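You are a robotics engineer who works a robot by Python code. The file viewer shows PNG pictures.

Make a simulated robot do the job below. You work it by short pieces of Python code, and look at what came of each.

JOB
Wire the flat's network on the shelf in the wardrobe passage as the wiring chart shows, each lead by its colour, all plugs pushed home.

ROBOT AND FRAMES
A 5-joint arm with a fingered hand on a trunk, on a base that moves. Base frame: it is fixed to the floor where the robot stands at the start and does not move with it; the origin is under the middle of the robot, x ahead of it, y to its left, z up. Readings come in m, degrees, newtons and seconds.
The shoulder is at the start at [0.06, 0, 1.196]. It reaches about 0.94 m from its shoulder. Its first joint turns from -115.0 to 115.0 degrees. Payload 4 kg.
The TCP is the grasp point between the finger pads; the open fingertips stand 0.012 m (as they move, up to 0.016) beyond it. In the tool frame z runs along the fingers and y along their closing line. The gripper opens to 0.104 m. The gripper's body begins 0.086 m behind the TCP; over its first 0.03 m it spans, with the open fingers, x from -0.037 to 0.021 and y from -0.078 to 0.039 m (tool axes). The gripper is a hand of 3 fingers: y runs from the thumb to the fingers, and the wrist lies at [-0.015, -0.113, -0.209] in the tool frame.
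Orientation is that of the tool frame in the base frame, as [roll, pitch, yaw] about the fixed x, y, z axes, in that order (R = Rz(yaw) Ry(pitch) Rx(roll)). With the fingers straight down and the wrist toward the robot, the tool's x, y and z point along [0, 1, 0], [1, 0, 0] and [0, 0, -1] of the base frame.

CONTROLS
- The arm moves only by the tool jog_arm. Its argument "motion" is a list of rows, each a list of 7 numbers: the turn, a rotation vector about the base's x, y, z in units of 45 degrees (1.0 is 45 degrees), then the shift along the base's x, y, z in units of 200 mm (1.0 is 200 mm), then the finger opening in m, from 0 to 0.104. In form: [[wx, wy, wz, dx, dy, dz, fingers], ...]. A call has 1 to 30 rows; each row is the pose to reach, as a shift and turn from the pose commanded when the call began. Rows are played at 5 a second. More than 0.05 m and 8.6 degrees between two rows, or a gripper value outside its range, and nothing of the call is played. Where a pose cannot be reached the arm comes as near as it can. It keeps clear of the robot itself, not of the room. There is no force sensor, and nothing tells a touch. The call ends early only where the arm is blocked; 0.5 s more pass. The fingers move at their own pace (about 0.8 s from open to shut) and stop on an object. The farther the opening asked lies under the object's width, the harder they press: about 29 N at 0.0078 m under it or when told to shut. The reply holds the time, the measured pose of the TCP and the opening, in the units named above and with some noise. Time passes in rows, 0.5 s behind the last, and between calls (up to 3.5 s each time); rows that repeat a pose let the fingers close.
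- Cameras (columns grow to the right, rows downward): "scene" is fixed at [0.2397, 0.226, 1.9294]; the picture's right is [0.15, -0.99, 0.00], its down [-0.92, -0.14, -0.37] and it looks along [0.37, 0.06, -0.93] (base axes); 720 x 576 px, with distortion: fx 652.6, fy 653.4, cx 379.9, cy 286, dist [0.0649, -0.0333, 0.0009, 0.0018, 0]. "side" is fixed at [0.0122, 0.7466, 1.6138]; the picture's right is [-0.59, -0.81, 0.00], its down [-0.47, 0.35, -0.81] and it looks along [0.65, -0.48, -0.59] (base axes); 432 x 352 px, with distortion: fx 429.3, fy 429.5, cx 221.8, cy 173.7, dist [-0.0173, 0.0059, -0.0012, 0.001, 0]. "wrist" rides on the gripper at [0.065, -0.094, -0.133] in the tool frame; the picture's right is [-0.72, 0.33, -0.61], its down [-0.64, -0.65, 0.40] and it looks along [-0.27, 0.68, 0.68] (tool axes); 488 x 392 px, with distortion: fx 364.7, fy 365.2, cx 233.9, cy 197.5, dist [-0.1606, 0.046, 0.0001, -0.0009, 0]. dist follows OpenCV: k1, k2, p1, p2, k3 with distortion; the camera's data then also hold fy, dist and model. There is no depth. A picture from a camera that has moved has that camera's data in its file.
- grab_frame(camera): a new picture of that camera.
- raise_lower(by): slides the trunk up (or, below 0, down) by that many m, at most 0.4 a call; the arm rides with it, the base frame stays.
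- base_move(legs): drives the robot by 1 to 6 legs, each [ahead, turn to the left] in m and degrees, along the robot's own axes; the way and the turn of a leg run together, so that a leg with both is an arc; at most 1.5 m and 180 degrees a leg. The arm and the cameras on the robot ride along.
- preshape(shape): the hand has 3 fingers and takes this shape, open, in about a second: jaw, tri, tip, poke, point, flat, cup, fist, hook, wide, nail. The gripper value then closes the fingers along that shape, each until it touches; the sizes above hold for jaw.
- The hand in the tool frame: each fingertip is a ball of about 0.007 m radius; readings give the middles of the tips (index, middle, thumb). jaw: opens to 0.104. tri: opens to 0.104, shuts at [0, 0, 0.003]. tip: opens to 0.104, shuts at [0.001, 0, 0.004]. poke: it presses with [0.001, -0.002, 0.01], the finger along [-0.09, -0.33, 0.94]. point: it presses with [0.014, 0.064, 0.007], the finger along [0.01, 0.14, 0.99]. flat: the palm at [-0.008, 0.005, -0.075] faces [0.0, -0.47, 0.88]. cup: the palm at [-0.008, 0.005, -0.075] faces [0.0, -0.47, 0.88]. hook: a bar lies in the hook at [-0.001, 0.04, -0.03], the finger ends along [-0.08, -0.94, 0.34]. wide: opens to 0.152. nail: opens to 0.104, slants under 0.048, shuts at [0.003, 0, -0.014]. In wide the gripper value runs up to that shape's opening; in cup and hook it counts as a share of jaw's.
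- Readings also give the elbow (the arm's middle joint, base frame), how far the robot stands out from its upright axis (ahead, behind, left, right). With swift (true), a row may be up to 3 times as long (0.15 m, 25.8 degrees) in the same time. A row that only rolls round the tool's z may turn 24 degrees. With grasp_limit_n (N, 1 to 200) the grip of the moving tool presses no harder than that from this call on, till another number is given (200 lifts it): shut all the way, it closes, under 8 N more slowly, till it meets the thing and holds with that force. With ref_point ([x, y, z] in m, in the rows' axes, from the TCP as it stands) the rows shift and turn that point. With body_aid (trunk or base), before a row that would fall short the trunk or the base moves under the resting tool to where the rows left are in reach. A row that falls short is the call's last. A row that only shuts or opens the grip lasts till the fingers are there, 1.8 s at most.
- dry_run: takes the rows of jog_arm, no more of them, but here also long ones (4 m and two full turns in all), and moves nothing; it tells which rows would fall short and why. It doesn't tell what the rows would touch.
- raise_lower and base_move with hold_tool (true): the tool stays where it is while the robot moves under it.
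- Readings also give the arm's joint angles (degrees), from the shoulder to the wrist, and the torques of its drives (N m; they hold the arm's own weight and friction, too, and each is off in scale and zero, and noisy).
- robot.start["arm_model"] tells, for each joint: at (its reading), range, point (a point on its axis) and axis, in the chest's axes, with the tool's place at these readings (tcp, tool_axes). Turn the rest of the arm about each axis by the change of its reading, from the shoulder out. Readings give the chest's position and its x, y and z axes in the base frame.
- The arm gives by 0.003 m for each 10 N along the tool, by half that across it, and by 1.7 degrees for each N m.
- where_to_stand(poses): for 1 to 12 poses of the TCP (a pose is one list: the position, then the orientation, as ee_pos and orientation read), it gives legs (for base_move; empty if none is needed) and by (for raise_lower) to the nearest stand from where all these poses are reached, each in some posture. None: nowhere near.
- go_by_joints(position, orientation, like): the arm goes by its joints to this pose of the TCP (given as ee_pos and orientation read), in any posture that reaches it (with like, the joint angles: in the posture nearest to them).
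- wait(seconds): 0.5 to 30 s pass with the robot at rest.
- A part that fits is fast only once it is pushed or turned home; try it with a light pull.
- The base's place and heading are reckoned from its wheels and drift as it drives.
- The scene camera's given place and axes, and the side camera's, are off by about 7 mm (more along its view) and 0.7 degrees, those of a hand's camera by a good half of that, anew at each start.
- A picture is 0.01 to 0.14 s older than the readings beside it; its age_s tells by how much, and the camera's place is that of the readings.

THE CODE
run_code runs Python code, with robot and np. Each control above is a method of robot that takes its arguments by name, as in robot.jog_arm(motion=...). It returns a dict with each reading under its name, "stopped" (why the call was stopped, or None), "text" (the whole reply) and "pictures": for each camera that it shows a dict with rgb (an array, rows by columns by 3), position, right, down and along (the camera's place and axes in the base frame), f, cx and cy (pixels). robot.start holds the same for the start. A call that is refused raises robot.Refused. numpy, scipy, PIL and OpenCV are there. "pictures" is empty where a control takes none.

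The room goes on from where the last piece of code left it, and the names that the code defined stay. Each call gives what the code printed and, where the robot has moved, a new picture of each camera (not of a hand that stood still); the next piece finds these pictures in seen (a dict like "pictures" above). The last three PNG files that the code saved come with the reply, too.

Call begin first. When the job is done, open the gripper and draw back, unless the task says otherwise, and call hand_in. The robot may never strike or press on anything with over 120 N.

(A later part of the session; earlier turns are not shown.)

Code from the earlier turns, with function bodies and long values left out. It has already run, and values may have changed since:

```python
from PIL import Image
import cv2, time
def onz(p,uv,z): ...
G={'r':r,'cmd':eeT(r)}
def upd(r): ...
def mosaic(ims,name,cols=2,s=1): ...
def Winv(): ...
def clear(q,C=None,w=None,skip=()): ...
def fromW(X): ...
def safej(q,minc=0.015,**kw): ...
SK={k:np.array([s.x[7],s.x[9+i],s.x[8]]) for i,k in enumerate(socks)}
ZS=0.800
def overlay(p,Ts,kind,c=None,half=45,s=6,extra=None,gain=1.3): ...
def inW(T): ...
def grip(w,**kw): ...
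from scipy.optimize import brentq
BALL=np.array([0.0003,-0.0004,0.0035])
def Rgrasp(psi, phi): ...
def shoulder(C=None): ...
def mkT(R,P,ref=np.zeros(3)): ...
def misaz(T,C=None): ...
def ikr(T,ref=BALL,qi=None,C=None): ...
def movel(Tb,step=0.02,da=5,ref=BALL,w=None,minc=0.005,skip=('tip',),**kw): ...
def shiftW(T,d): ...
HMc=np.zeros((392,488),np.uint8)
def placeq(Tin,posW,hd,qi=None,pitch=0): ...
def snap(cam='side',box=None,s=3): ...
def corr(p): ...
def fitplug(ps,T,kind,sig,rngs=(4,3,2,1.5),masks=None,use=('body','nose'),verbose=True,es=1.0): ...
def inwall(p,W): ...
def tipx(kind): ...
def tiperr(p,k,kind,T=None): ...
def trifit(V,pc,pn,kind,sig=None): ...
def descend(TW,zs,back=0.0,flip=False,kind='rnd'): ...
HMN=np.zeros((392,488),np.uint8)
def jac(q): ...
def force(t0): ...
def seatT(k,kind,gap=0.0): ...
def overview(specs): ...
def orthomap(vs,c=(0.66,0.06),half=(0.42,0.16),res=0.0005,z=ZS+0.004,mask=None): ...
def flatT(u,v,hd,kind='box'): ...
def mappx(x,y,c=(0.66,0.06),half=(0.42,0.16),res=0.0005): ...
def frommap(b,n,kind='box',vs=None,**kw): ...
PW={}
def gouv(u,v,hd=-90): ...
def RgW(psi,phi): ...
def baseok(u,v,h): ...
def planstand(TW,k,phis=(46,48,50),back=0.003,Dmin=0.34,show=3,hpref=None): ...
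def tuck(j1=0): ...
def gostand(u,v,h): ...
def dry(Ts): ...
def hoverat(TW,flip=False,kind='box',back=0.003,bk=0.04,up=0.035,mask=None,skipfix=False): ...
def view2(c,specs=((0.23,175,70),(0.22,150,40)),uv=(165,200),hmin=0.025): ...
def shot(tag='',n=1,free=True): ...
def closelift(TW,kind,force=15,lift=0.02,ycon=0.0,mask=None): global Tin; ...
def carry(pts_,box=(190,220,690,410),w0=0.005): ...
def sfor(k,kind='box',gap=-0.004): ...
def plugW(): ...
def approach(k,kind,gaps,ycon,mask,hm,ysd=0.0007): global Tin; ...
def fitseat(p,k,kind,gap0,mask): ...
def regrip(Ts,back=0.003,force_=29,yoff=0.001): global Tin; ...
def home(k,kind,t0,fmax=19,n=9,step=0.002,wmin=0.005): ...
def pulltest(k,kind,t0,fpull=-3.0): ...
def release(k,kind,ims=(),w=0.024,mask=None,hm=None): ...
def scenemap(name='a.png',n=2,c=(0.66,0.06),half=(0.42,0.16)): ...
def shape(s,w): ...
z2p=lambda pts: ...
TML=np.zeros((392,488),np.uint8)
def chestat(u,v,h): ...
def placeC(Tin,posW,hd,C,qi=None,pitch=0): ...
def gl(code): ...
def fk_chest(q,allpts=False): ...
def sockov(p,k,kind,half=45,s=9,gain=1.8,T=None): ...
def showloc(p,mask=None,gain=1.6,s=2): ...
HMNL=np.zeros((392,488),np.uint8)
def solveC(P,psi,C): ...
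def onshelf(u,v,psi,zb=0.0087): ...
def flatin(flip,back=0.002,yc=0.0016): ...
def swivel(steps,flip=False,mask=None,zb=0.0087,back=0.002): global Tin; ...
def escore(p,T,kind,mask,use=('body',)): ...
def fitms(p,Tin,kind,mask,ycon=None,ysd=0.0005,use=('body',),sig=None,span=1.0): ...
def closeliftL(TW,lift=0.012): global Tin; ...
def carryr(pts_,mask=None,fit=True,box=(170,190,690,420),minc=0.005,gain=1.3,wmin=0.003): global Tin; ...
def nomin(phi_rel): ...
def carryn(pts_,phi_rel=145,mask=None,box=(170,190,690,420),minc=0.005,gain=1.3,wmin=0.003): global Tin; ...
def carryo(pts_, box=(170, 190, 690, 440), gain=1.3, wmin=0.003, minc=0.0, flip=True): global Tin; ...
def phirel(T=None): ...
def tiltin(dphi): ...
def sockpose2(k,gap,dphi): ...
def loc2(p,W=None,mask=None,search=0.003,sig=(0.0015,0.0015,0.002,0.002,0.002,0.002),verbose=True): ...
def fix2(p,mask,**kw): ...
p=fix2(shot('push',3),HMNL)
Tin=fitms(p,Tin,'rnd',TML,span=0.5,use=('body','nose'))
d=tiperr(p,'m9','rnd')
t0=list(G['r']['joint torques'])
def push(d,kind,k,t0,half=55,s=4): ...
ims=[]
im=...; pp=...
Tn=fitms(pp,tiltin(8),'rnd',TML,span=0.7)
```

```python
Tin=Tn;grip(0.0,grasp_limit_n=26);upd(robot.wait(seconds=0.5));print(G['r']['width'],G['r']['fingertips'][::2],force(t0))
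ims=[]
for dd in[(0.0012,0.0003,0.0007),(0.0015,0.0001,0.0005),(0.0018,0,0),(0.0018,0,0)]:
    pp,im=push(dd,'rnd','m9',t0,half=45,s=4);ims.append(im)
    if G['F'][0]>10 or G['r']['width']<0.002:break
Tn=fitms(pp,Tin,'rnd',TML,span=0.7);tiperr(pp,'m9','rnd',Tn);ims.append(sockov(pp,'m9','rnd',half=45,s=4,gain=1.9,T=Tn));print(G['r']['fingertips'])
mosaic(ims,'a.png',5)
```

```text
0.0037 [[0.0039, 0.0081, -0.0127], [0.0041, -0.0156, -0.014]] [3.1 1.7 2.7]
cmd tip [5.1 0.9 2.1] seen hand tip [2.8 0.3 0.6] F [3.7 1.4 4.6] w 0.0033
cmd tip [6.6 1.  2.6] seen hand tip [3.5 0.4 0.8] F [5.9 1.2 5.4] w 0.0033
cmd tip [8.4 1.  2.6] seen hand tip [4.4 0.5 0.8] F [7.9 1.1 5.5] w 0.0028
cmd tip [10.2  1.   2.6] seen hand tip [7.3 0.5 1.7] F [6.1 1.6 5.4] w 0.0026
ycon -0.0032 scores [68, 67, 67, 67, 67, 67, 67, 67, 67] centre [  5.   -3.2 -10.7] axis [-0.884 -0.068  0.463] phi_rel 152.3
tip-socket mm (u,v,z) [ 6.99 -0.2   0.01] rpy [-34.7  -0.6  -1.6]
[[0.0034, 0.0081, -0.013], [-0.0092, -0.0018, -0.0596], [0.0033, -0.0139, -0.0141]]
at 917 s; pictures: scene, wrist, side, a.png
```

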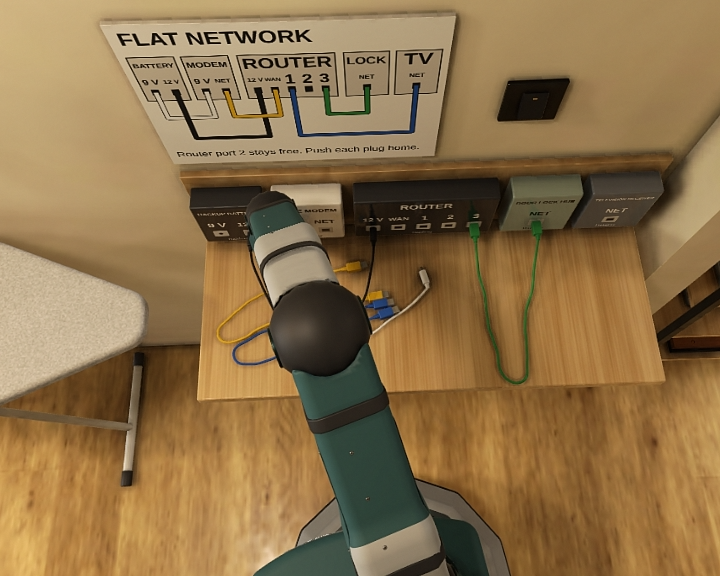

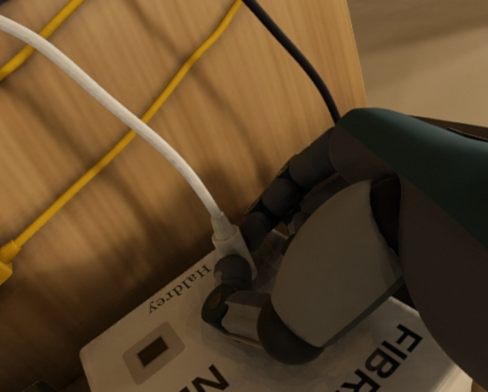

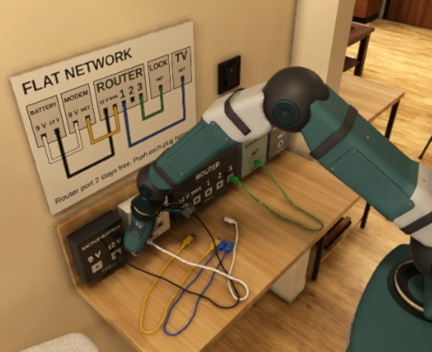

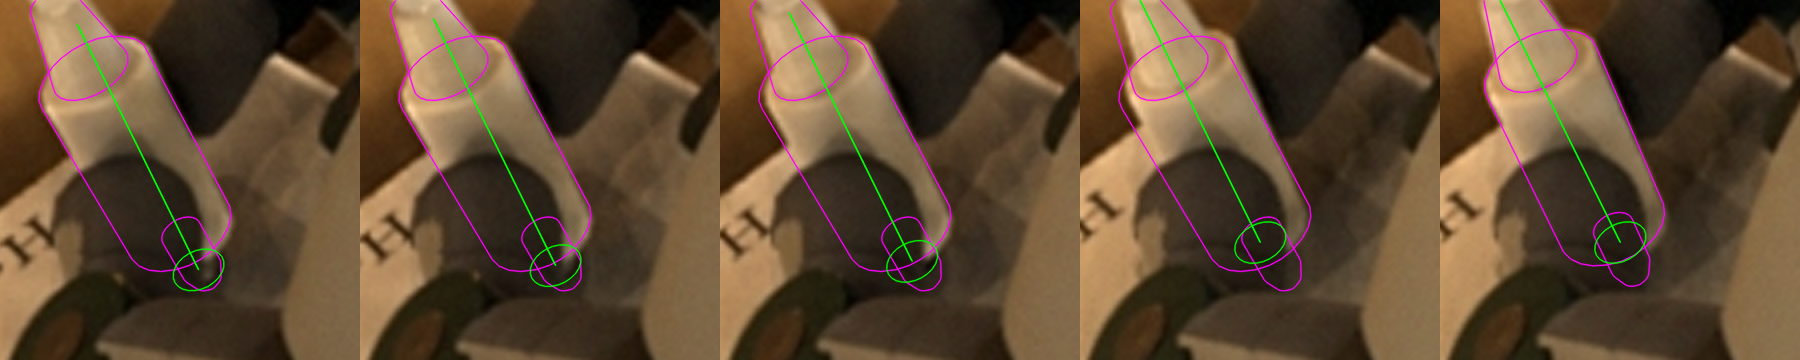

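```python
Tin=Tn;ims=[]
for dd in[(0.0008,-0.0005,-0.0015)]+[(0.0018,0,0)]*5:
    pp,im=push(dd,'rnd','m9',t0,half=45,s=4);ims.append(im)
    if G['F'][0]>12 or G['r']['width']<0.0012:break
Tn=fitms(pp,Tin,'rnd',TML,span=0.7);tiperr(pp,'m9','rnd',Tn);ims.append(sockov(pp,'m9','rnd',half=45,s=4,gain=1.9,T=Tn));print(G['r']['fingertips'])
mosaic(ims,'a.png',5)
```

```text
cmd tip [10.7 -0.2 -0.6] seen hand tip [ 7.7 -0.6 -0.2] F [6.6 2.9 1.7] w 0.0027
cmd tip [12.5 -0.2 -0.6] seen hand tip [ 9.  -0.6 -0.1] F [6.7 2.5 2.1] w 0.0027
cmd tip [14.3 -0.2 -0.6] seen hand tip [ 9.2 -0.9 -0. ] F [11.7  2.3 -0.3] w 0.0028
cmd tip [16.1 -0.2 -0.5] seen hand tip [ 9.3 -0.9 -0.1] F [13.8  2.2 -0. ] w 0.0028
ycon -0.0029 scores [76, 76, 76, 76, 76, 76, 76, 76, 76] centre [  4.8  -2.9 -10.3] axis [-0.907 -0.076  0.414] phi_rel 155.5
tip-socket mm (u,v,z) [ 9.64 -0.24  0.64] rpy [-34.8  -3.5  -0.3]
[[0.0036, 0.0087, -0.0135], [-0.0092, -0.0018, -0.0596], [0.0033, -0.0139, -0.0141]]
at 921 s; pictures: scene, wrist, side, a.png
```

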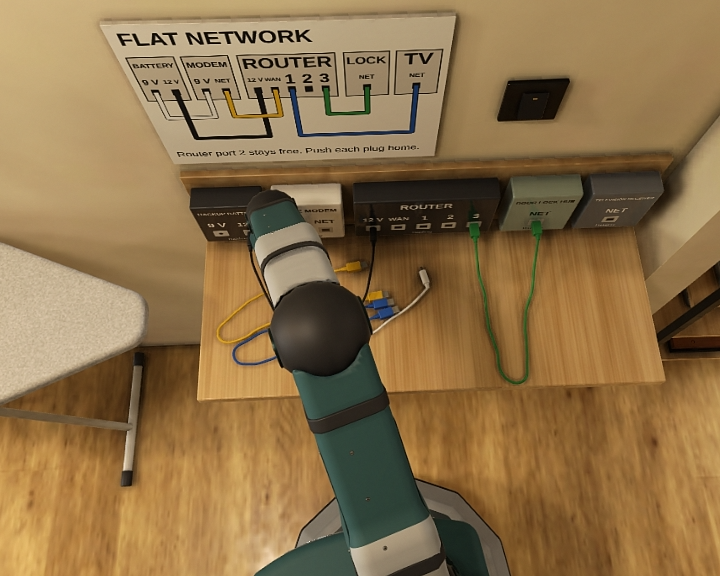

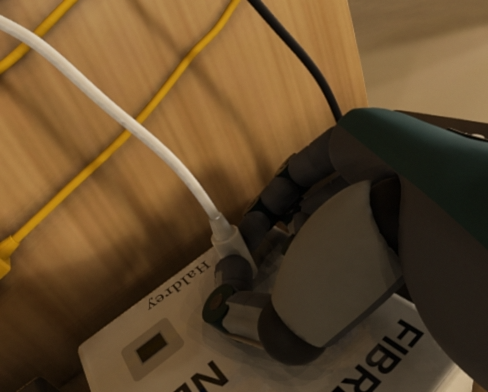

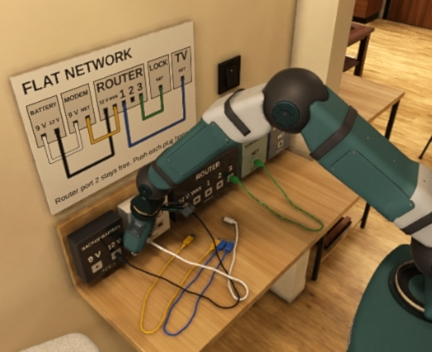

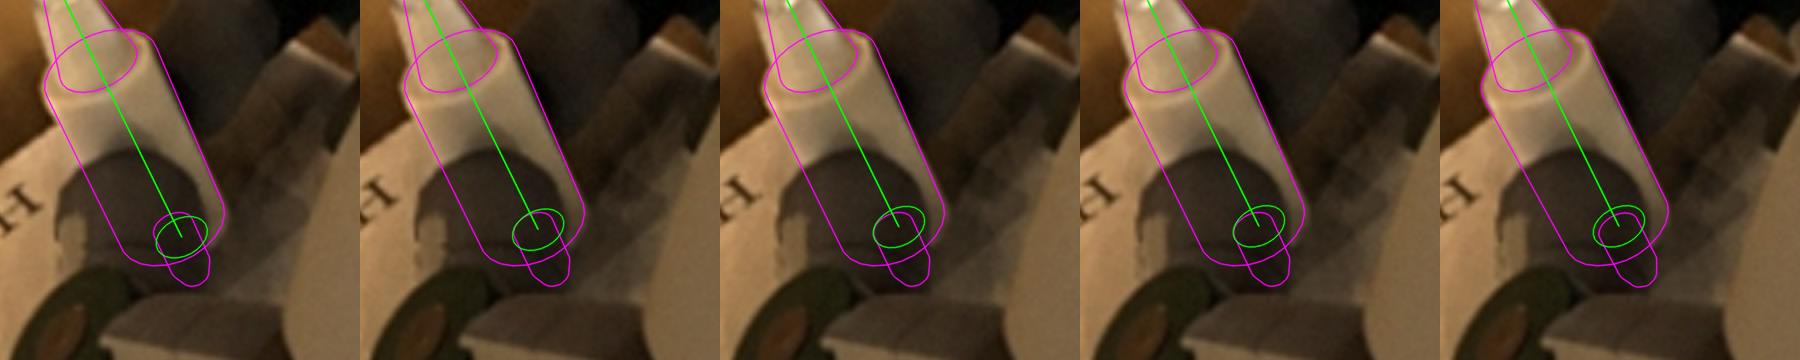

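```python
ims=pulltest('m9','rnd',t0,-2.5);print(force(t0))
def releaseL(k,ims=(),gain=1.5):
    grip(0.022)
    Tz=G['cmd'].copy();Tz[:3,3]-=Tz[:3,2]*0.025;Tz=shiftW(Tz,(-0.004,0,0.0));movel(Tz,step=0.008,minc=-0.02)
    Tz=G['cmd'].copy();Tz[:3,3]-=Tz[:3,2]*0.02;movel(shiftW(Tz,(-0.012,0,0.04)),step=0.012,minc=-0.02)
    mk=cv2.dilate(HMNL,np.ones((15,15)));p=fix2(shot('v',3),mk);Ts=fitseat(p,k,'rnd',0.0,mk)
    mosaic(list(ims)+[overlay(inwall(p,p['W']),[seatT(k,'rnd')],'rnd',half=35,s=7,gain=gain)],'a.png',3)
releaseL('m9',ims)
```

```text
cmd tip [ 9.9 -0.2 -0.6] seen hand tip [ 8.9 -1.   0.1] F [ 2.3  4.3 -0.5] w 0.0025
cmd tip [ 8.7 -0.2 -0.6] seen hand tip [ 8.3 -1.2  0. ] F [-1.   5.  -1.3] w 0.0021
cmd tip [ 7.5 -0.2 -0.6] seen hand tip [ 7.3 -1.9 -0.1] F [-1.1  5.8 -2. ] w 0.0021
cmd tip [ 6.3 -0.2 -0.6] seen hand tip [ 6.6 -2.2 -0.2] F [-3.7  8.1 -2.1] w 0.0014
[ 1.9  7.2 -2.9]
loc2 n 17 med px 0.05 rot [-0.05 -0.   -0.05] shift mm [ 0.3 -0.2  0.6]
fit n 63 med px 0.11 d deg [-0.1 -1.7  0.7] mm [-0.38 -0.44 -0.03]
gap mm 0.38 off [-0.3  0.3] rpy [-0.1 -1.7  0.7]
at 930 s; pictures: scene, wrist, side, a.png
```

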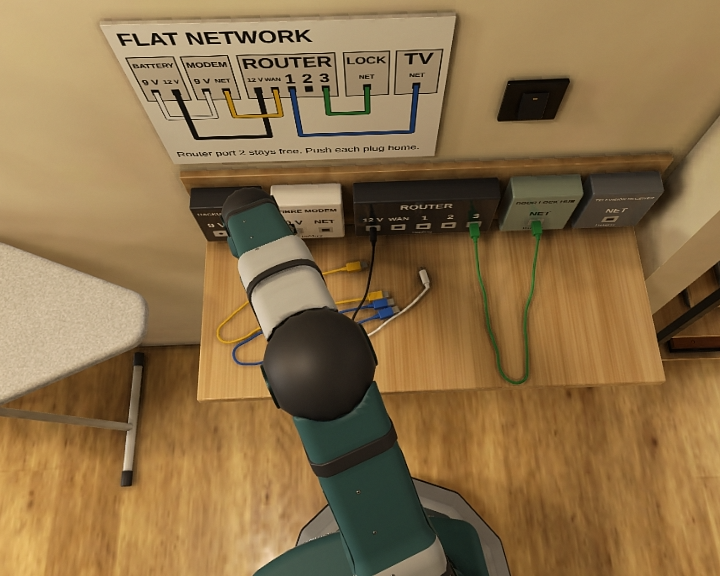

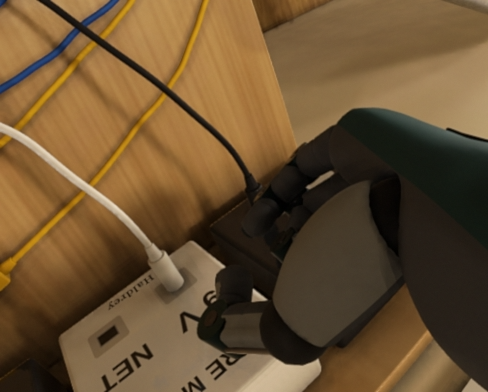

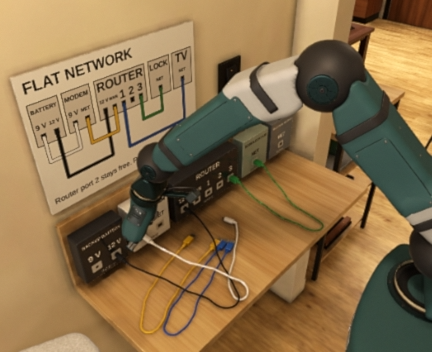

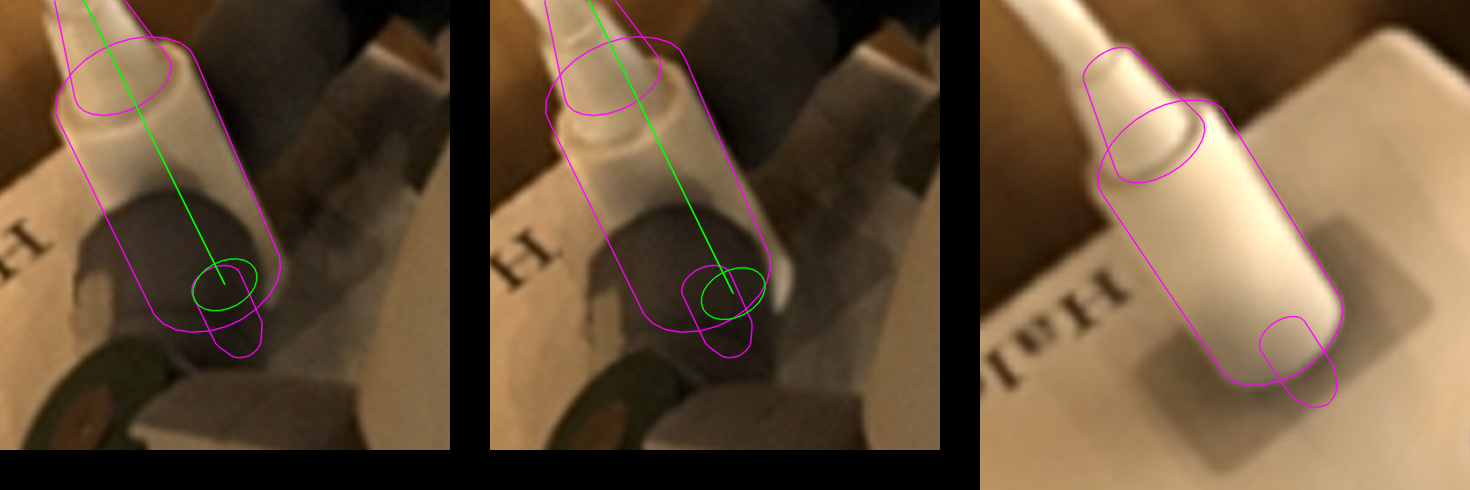

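```python
movel(shiftW(G['cmd'],(-0.06,-0.02,0.07)),minc=0.0);shape('tip',0.026);tuck(-60);v=scenemap()
```

```text
at 942 s; pictures: scene, wrist, side, a.png
```

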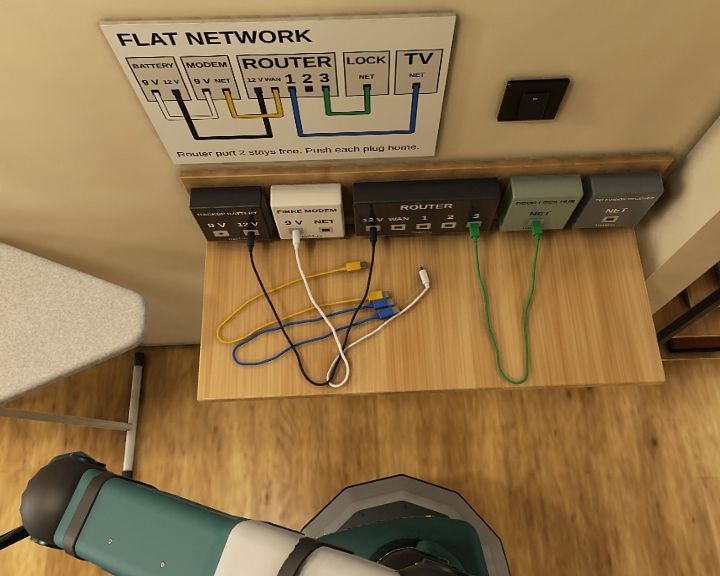

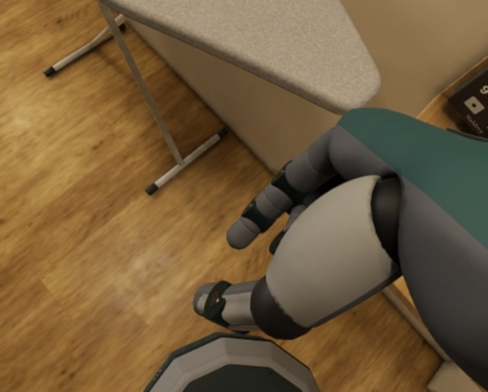

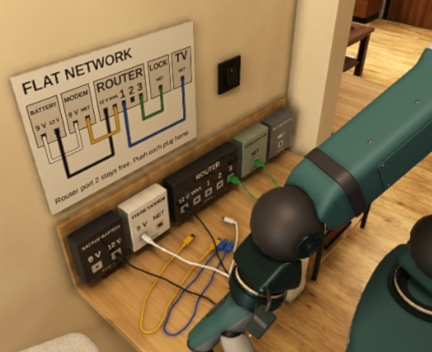

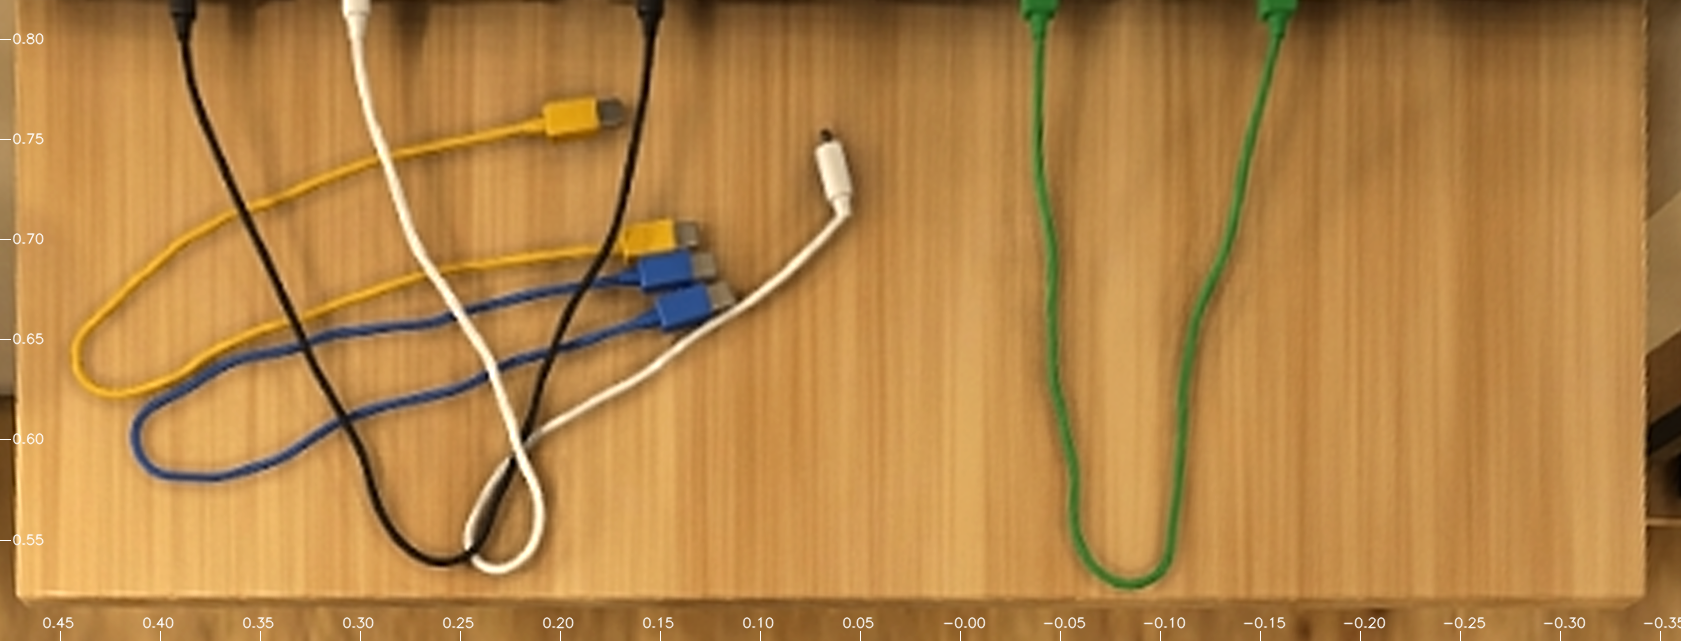

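```python
def upright(u,v,zb,phi=0.0):
    P=fromW((u,v,ZS+zb));psi=brentq(lambda s:misaz(mkT(Rgrasp(s,phi),P,BALL)),*(np.degrees(np.arctan2(*(np.array([u,v])-(Winv()@np.r_[shoulder(),1])[:2])[::-1]))+90-np.degrees(np.arctan(1.33*np.sin(np.radians(phi))))+np.array([-35,35])))
    return mkT(Rgrasp(psi,phi),P,BALL),psi
grip(0.0,grasp_limit_n=8);tuck(15)
T,psi=upright(0.742,0.092,0.10);q,M,_,_=ikr(T);print(psi,q.round(0),clear(q));safej(q,0.01)
T,psi=upright(0.745,0.092,0.04);movel(T,step=0.012,minc=0.0);p=fix2(shot('v',2),HMc);v=inwall(p,G['W'])
PW['w2']=fitplug(v,flatT(0.7345,0.0635,15,'rnd'),'rnd',[1e-4,0.005,0.1,0.003,0.003,0.0002],masks=[HMc],use=('body',),rngs=(6,4,3,2,1.5));print(inW(G['W']@PW['w2']))
Image.fromarray(overlay(v,PW['w2'],'rnd',half=80,s=4,gain=1.2)).save('a.png')
print(clear(ikr(upright(0.745,0.092,0.011)[0])[0],skip=('tip',)))
```

```text
83.70286720373844 [ 16.  29.   0. 119.   0.  -5.   0.] (0.0334, 'finger-boxes')
loc2 n 22 med px 0.08 rot [-0.31 -0.08  0.17] shift mm [-0.3  0.9 -0.2]
fit n 29 med px 0.08 d deg [ 0.  -0.  -1.5] mm [-1.39 -0.42 -0.01]
uvz [0.7333 0.0627 0.8066] rpy [ 0.  -0.  13.5]
(0.0303, 'finger-boxes')
at 956 s; pictures: scene, wrist, side, a.png
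```

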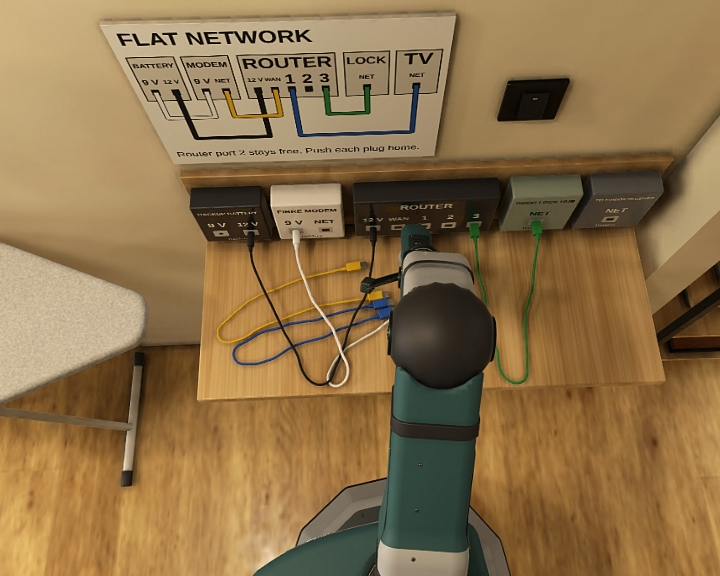

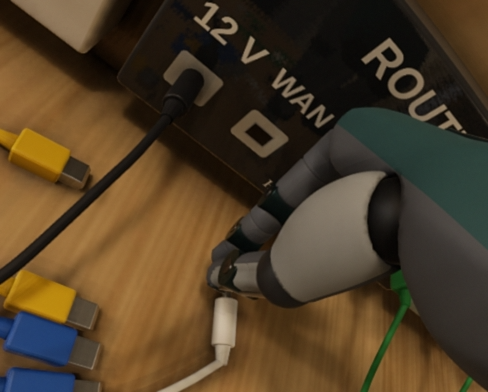

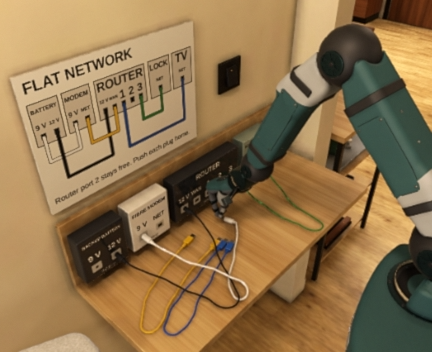

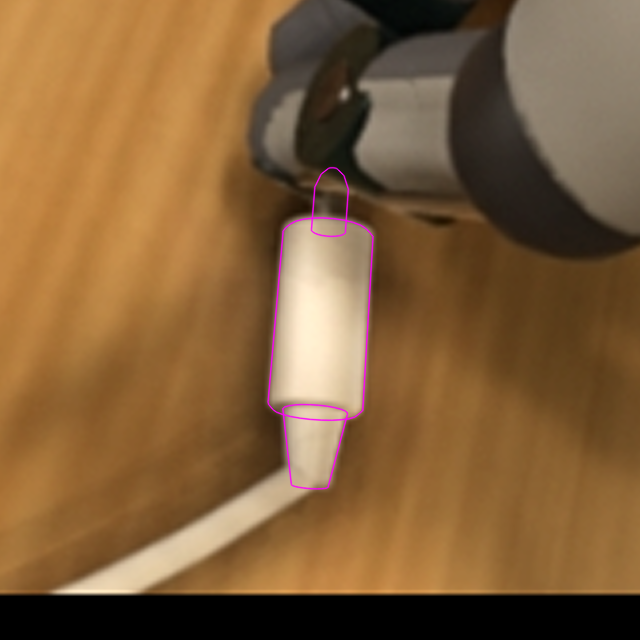

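```python
ims=[]
for u,v_ in[(0.749,0.091),(0.749,0.070),(0.748,0.055),(0.745,0.04)]:
    T,psi=upright(u,v_,0.0108);movel(T,step=0.006,minc=-0.02);ims.append(Image.fromarray((shot('push')['rgb'][150:392,100:360]*1.3).clip(0,255).astype(np.uint8)).resize((468,436)));print(G['r']['joint torques'][1])
mosaic(ims,'a.png',4)
movel(shiftW(G['cmd'],(0,0.012,0.05)),step=0.012,minc=-0.02)
```

```text
-16.79
-17.06
-16.9
-17.22
at 972 s; pictures: scene, wrist, side, a.png
```

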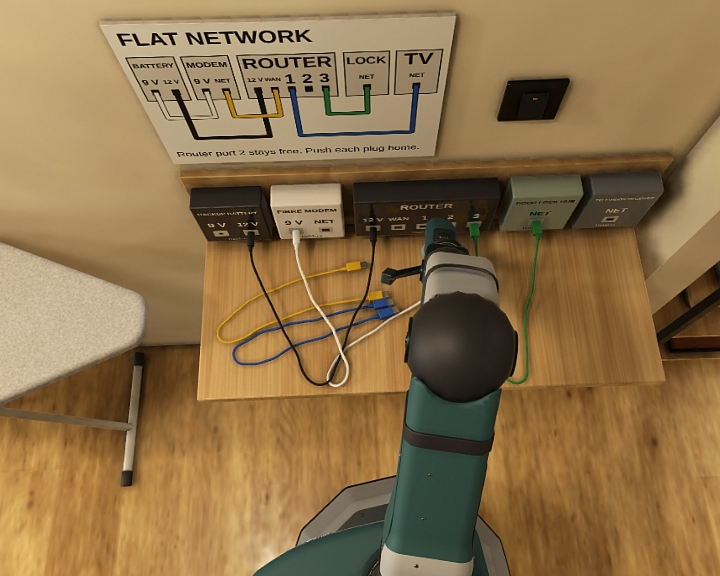

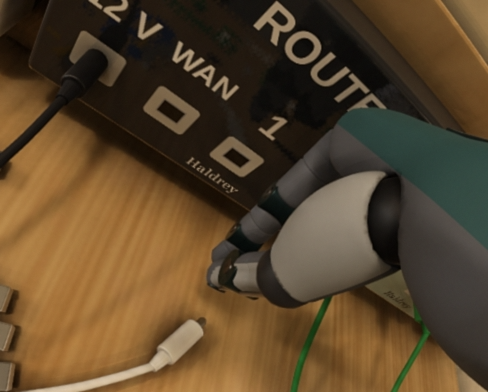

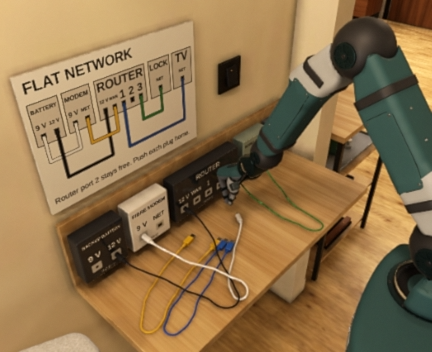

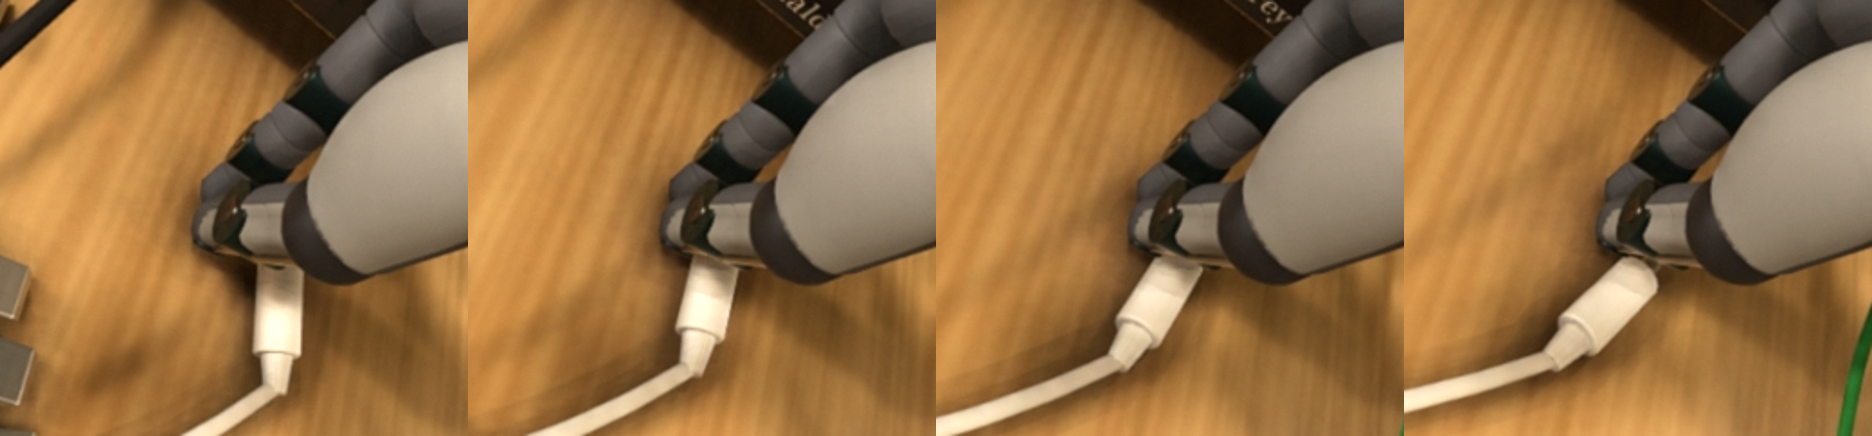

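```python
def plugpx(v,pb,pn,kind,mask,rngs=(5,4,3,2,1.5)):
    z=ZS+0.0063;b=onz(v,pb,z);n=onz(v,pn,z);T=flatT(b[0],b[1],np.degrees(np.arctan2(*(n-b)[1::-1])),kind);T[2,3]=z
    T=fitplug(v,T,kind,[1e-4,0.005,0.1,0.003,0.003,0.0001],masks=[mask],use=('body',) if kind=='rnd' else('body','nose'),rngs=rngs);print(inW(G['W']@T));return T
p=fix2(shot('v',2),HMc);v=inwall(p,G['W']);T=plugpx(v,(182,341),(204,319),'rnd',HMc)
c_=T[:2,3];h_=np.arctan2(T[1,0],T[0,0]);piv_=c_-0.023*np.array([np.cos(h_),np.sin(h_)]);print(piv_)
def armpt(a,off):  # thumb ball beside the plug's front, plug heading a
    a=np.radians(a);P=piv_+0.032*np.array([np.cos(a),np.sin(a)])+off*np.array([-np.sin(a),np.cos(a)]);return P+np.array([0.0075,-0.001])
h0_=np.degrees(h_);P=armpt(h0_,0.022);movel(upright(*P,0.03)[0],step=0.012,minc=-0.02);ims=[]
for a,off in[(h0_,0.022),(h0_-10,0.013),(h0_-22,0.013),(-64,0.012)]:
    P=armpt(a,off);movel(upright(*P,0.0108)[0],step=0.006,minc=-0.02);ims.append(Image.fromarray((shot('push')['rgb'][150:392,100:360]*1.3).clip(0,255).astype(np.uint8)).resize((468,436)));print(P,G['r']['joint torques'][1])
mosaic(ims,'a.png',4)
movel(shiftW(G['cmd'],(0.004,0.004,0.05)),step=0.012,minc=-0.02)
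```

```text
loc2 n 38 med px 0.05 rot [ 0.26  0.09 -0.22] shift mm [ 0.5 -0.7  0.3]
fit n 77 med px 0.24 d deg [-0. -0. -2.] mm [-0.72  0.79 -0.01]
uvz [0.719  0.0375 0.8063] rpy [  0.   -0.  -33.1]
[0.6998 0.0501]
[0.7461 0.0501] -16.99
[0.7395 0.0367] -17.02
[0.7362 0.0303] -16.85
[0.7321 0.0256] -16.96
at 990 s; pictures: scene, wrist, side, a.png
```

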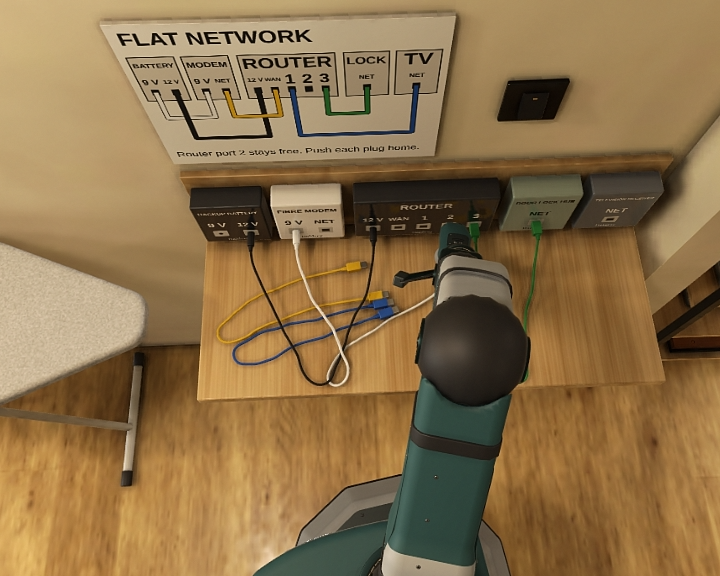

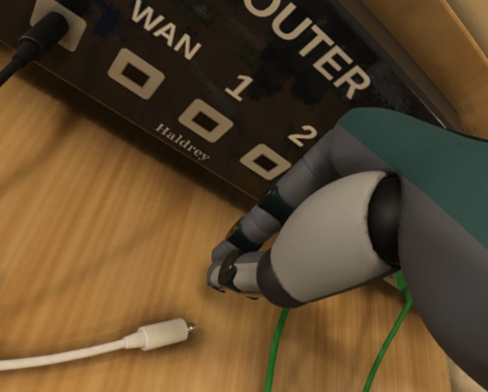

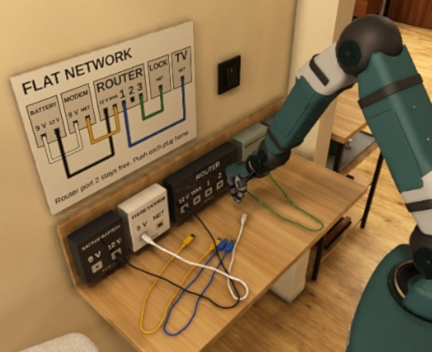

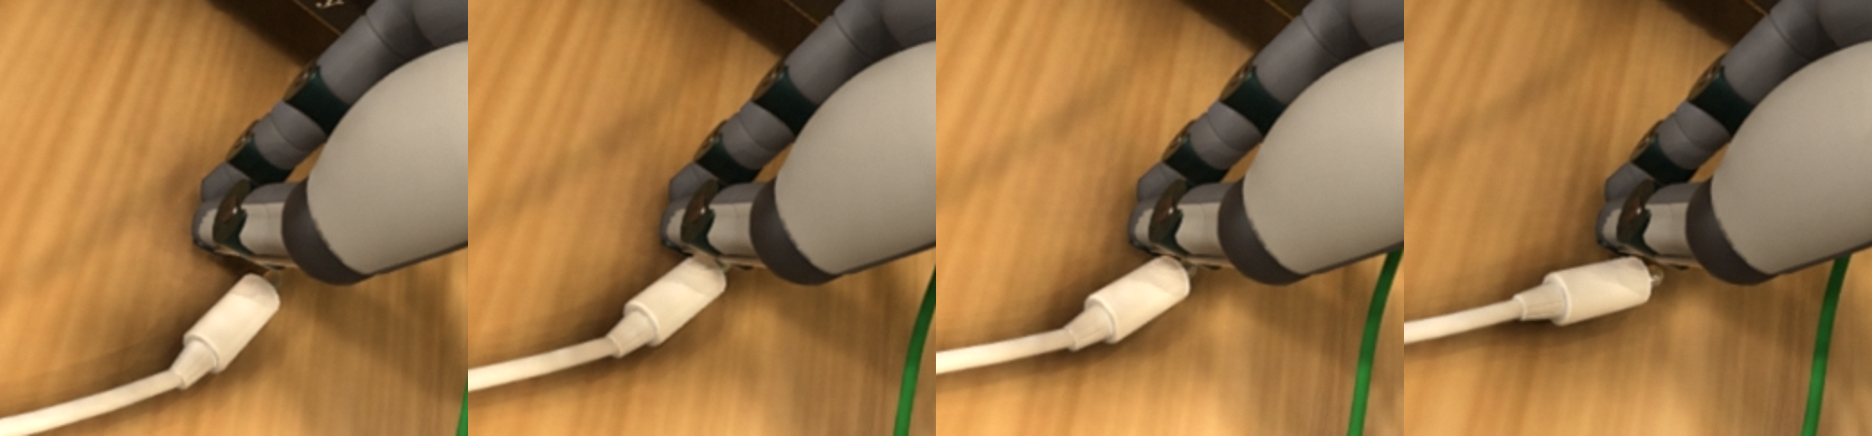

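```python
p=fix2(shot('v',2),HMc);v=inwall(p,G['W']);PW['w2']=plugpx(v,(163,333),(194,326),'rnd',HMc)
movel(shiftW(G['cmd'],(-0.06,0.0,0.06)),minc=0.0);shape('nail',0.023)
PW['w2']=hoverat(PW['w2'],True,'rnd',back=0.003,mask=HMN)
```

```text
loc2 n 39 med px 0.04 rot [-0.08 -0.04  0.08] shift mm [0.8 0.1 0.5]
fit n 79 med px 0.20 d deg [-0.  -0.   0.8] mm [-0.28 -0.21 -0.  ]
uvz [0.7084 0.0283 0.8063] rpy [ -0.   -0.  -59.9]
phi -39.89341677745827
[ 23.6  42.2   0.  124.7   0.  -38.9 -56.2] (0.027, 'tip-shelf')
loc n 2 rms px 0.02 rot [-0.01  0.    0.01] shift mm [-1.5  0.2 -0.4] 
fit n 100 med px 0.13 d deg [-0.  -0.1  0.3] mm [0.62 0.48 0.04]
uvz [0.7091 0.028  0.8063] rpy [ -0.   -0.1 -59.6]
at 1003 s; pictures: scene, wrist, side, a.png
```

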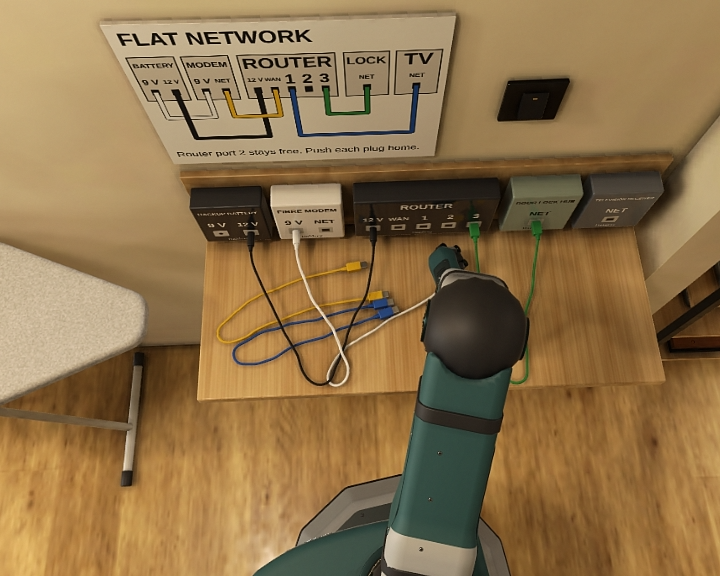

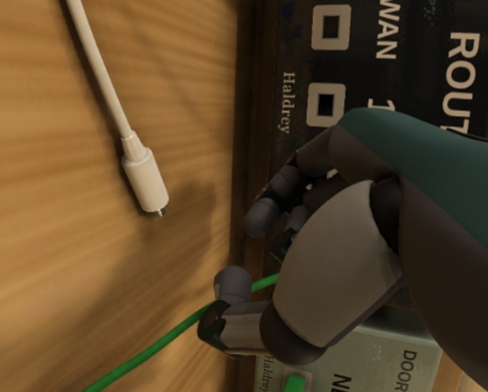

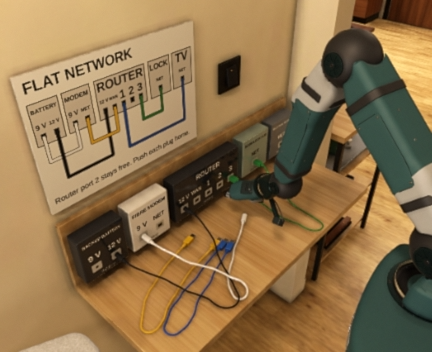

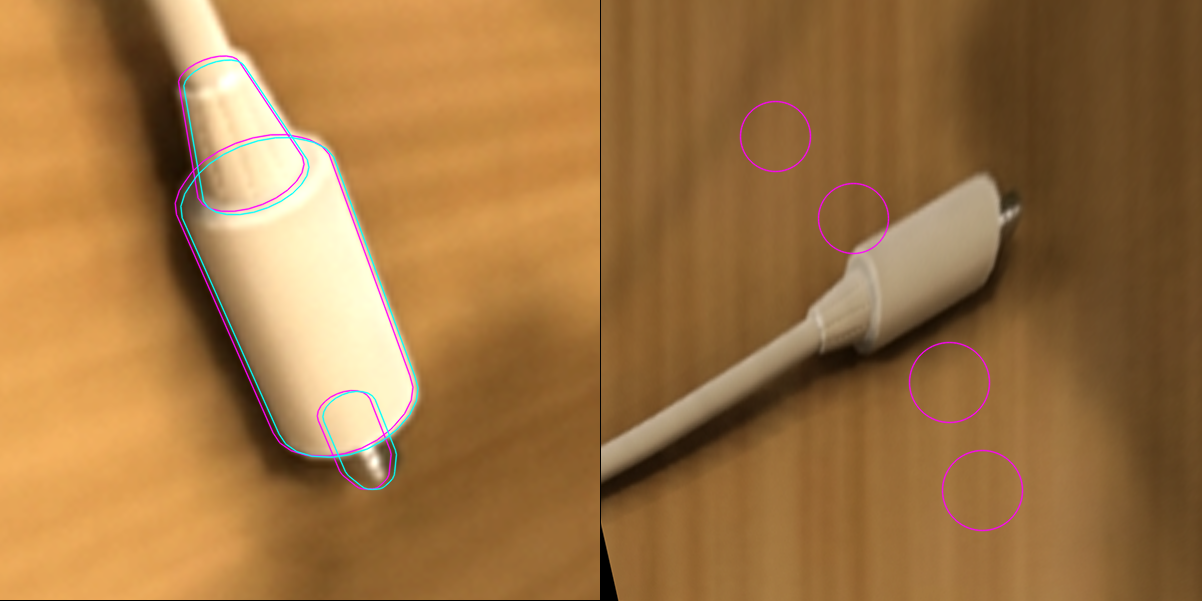

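```python
ims=descend(PW['w2'],[0.03,0.016,0.010,0.0072],back=0.003,flip=True,kind='rnd');mosaic(ims,'b.png',4)
closeliftL(PW['w2']);print(inW(G['cmd']@Tin))
q,T,e=placeq(tiltin(0),SK['b9']-[0.013,0,0],0);print(q.round(0),e,clear(q,skip=('tip','thumb','finger')),(Winv()@T)[:3,:3].round(2).T)
```

```text
localize: too few 0 0
0.03 None [-0.41, -15.91, 0.14, -2.77, 0.02, -0.74, 0.03] [[0.0024, 0.0191, -0.0138], [0.002, -0.0187, -0.0151]]
localize: too few 0 0
0.016 None [-0.43, -15.99, 0.63, -2.29, 0.01, -0.74, 0.07] [[0.0024, 0.0191, -0.0138], [0.002, -0.0187, -0.0151]]
localize: too few 0 0
0.01 None [-0.83, -16.31, 0.64, -2.48, 0.06, -0.7, 0.0] [[0.0024, 0.0191, -0.0138], [0.002, -0.0187, -0.0151]]
localize: too few 0 0
0.0072 None [-0.94, -14.62, 0.18, -2.12, 0.05, -0.37, 0.08] [[0.0017, 0.0194, -0.0142], [0.002, -0.0187, -0.0151]]
0.0126 [[0.0029, 0.0104, -0.0139], [0.002, -0.0162, -0.0148]]
0.0097 [[0.0043, 0.0112, -0.0144], [0.0031, -0.0129, -0.0156]]
0.0093 [[0.0029, 0.0113, -0.014], [0.002, -0.0134, -0.015]]
0.0081 [[0.0036, 0.0101, -0.0138], [0.0019, -0.0129, -0.015]]
ycon -0.0017 scores [63, 51, 50, 50, 49, 49, 48, 40, 33] centre [  2.   -1.5 -10.9] axis [-0.761  0.004  0.648] phi_rel 139.6
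distal mm 2.0  axial 2.7
uvz [0.7078 0.028  0.8167] rpy [ -0.   -0.  -59.3]
[-19.  49.   0.  91.   0.   3. -82.] 1.4954705659016216e-07 (0.0237, 'palm-boxes') [[-0.76 -0.27 -0.59]
 [ 0.    0.91 -0.41]
 [ 0.65 -0.32 -0.69]]
at 1014 s; pictures: scene, wrist, side, b.png, a.png
```

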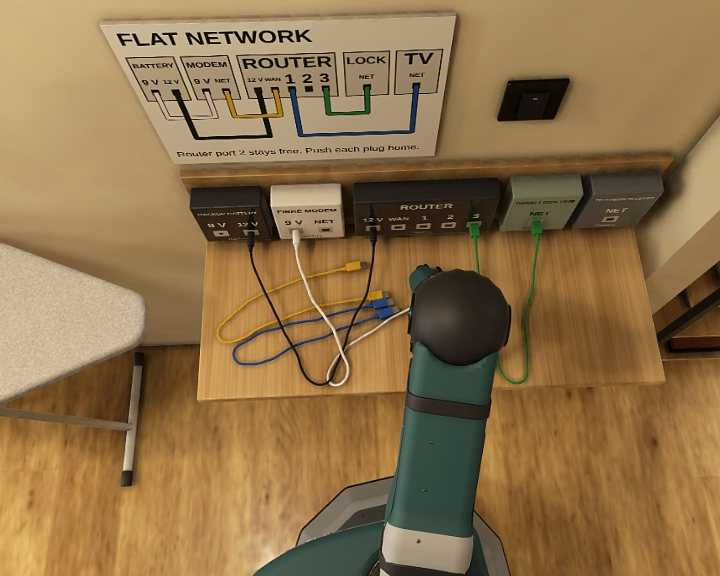

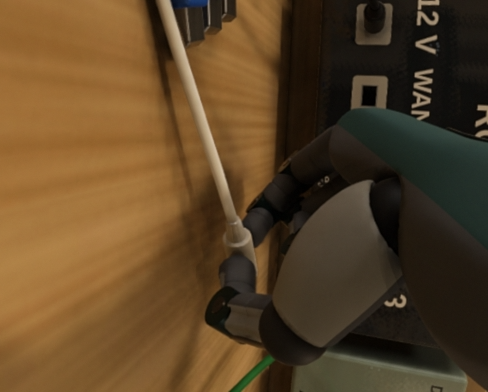

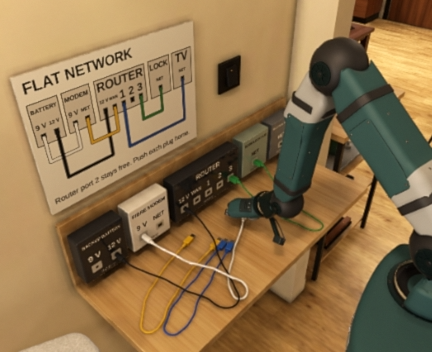

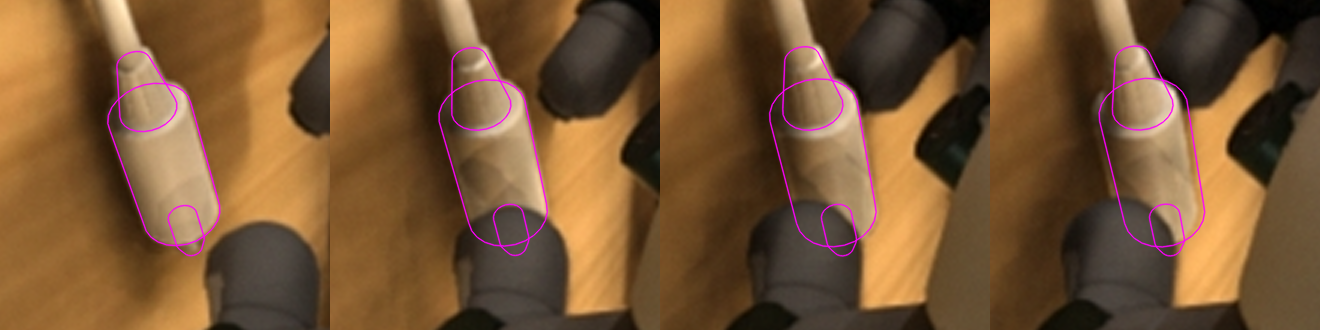

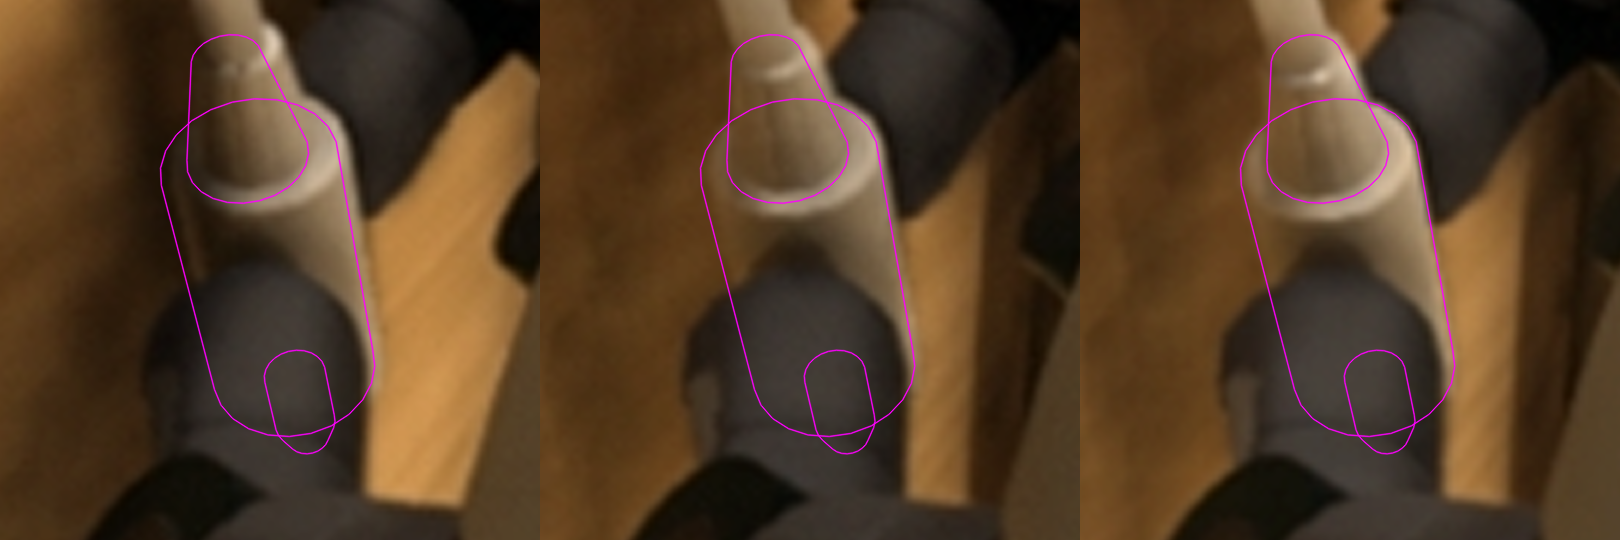

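```python
carryo([(0.66,0.0,-66,0.05),(0.60,-0.02,-72,0.10),(0.57,0.02,-66,0.17),(0.58,0.12,-50,0.23)],box=(170,190,690,440))
snap('side',box=(60,170,380,350),s=3).save('c.png')
```

```text
phi -38.0 w 0.0081
ycon -0.0017 scores [66, 66, 65, 65, 65, 65, 65, 65, 65] centre [  1.7  -1.4 -10.6] axis [-0.767 -0.005  0.642] phi_rel 140.1
phi -36.4 w 0.008
ycon -0.0017 scores [72, 72, 72, 72, 72, 72, 72, 72, 38] centre [  1.9  -1.5 -10.8] axis [-0.782 -0.005  0.623] phi_rel 141.4
phi -38.9 w 0.008
ycon -0.0017 scores [67, 67, 67, 67, 50, 50, 50, 50, 42] centre [  2.2  -1.5 -10.9] axis [-0.796 -0.003  0.605] phi_rel 142.8
phi -39.5 w 0.008
ycon -0.0017 scores [72, 72, 72, 72, 72, 72, 71, 55, 55] centre [  1.9  -1.6 -10.7] axis [-0.815 -0.032  0.578] phi_rel 144.7
at 1024 s; pictures: scene, wrist, side, a.png, b.png, c.png
```

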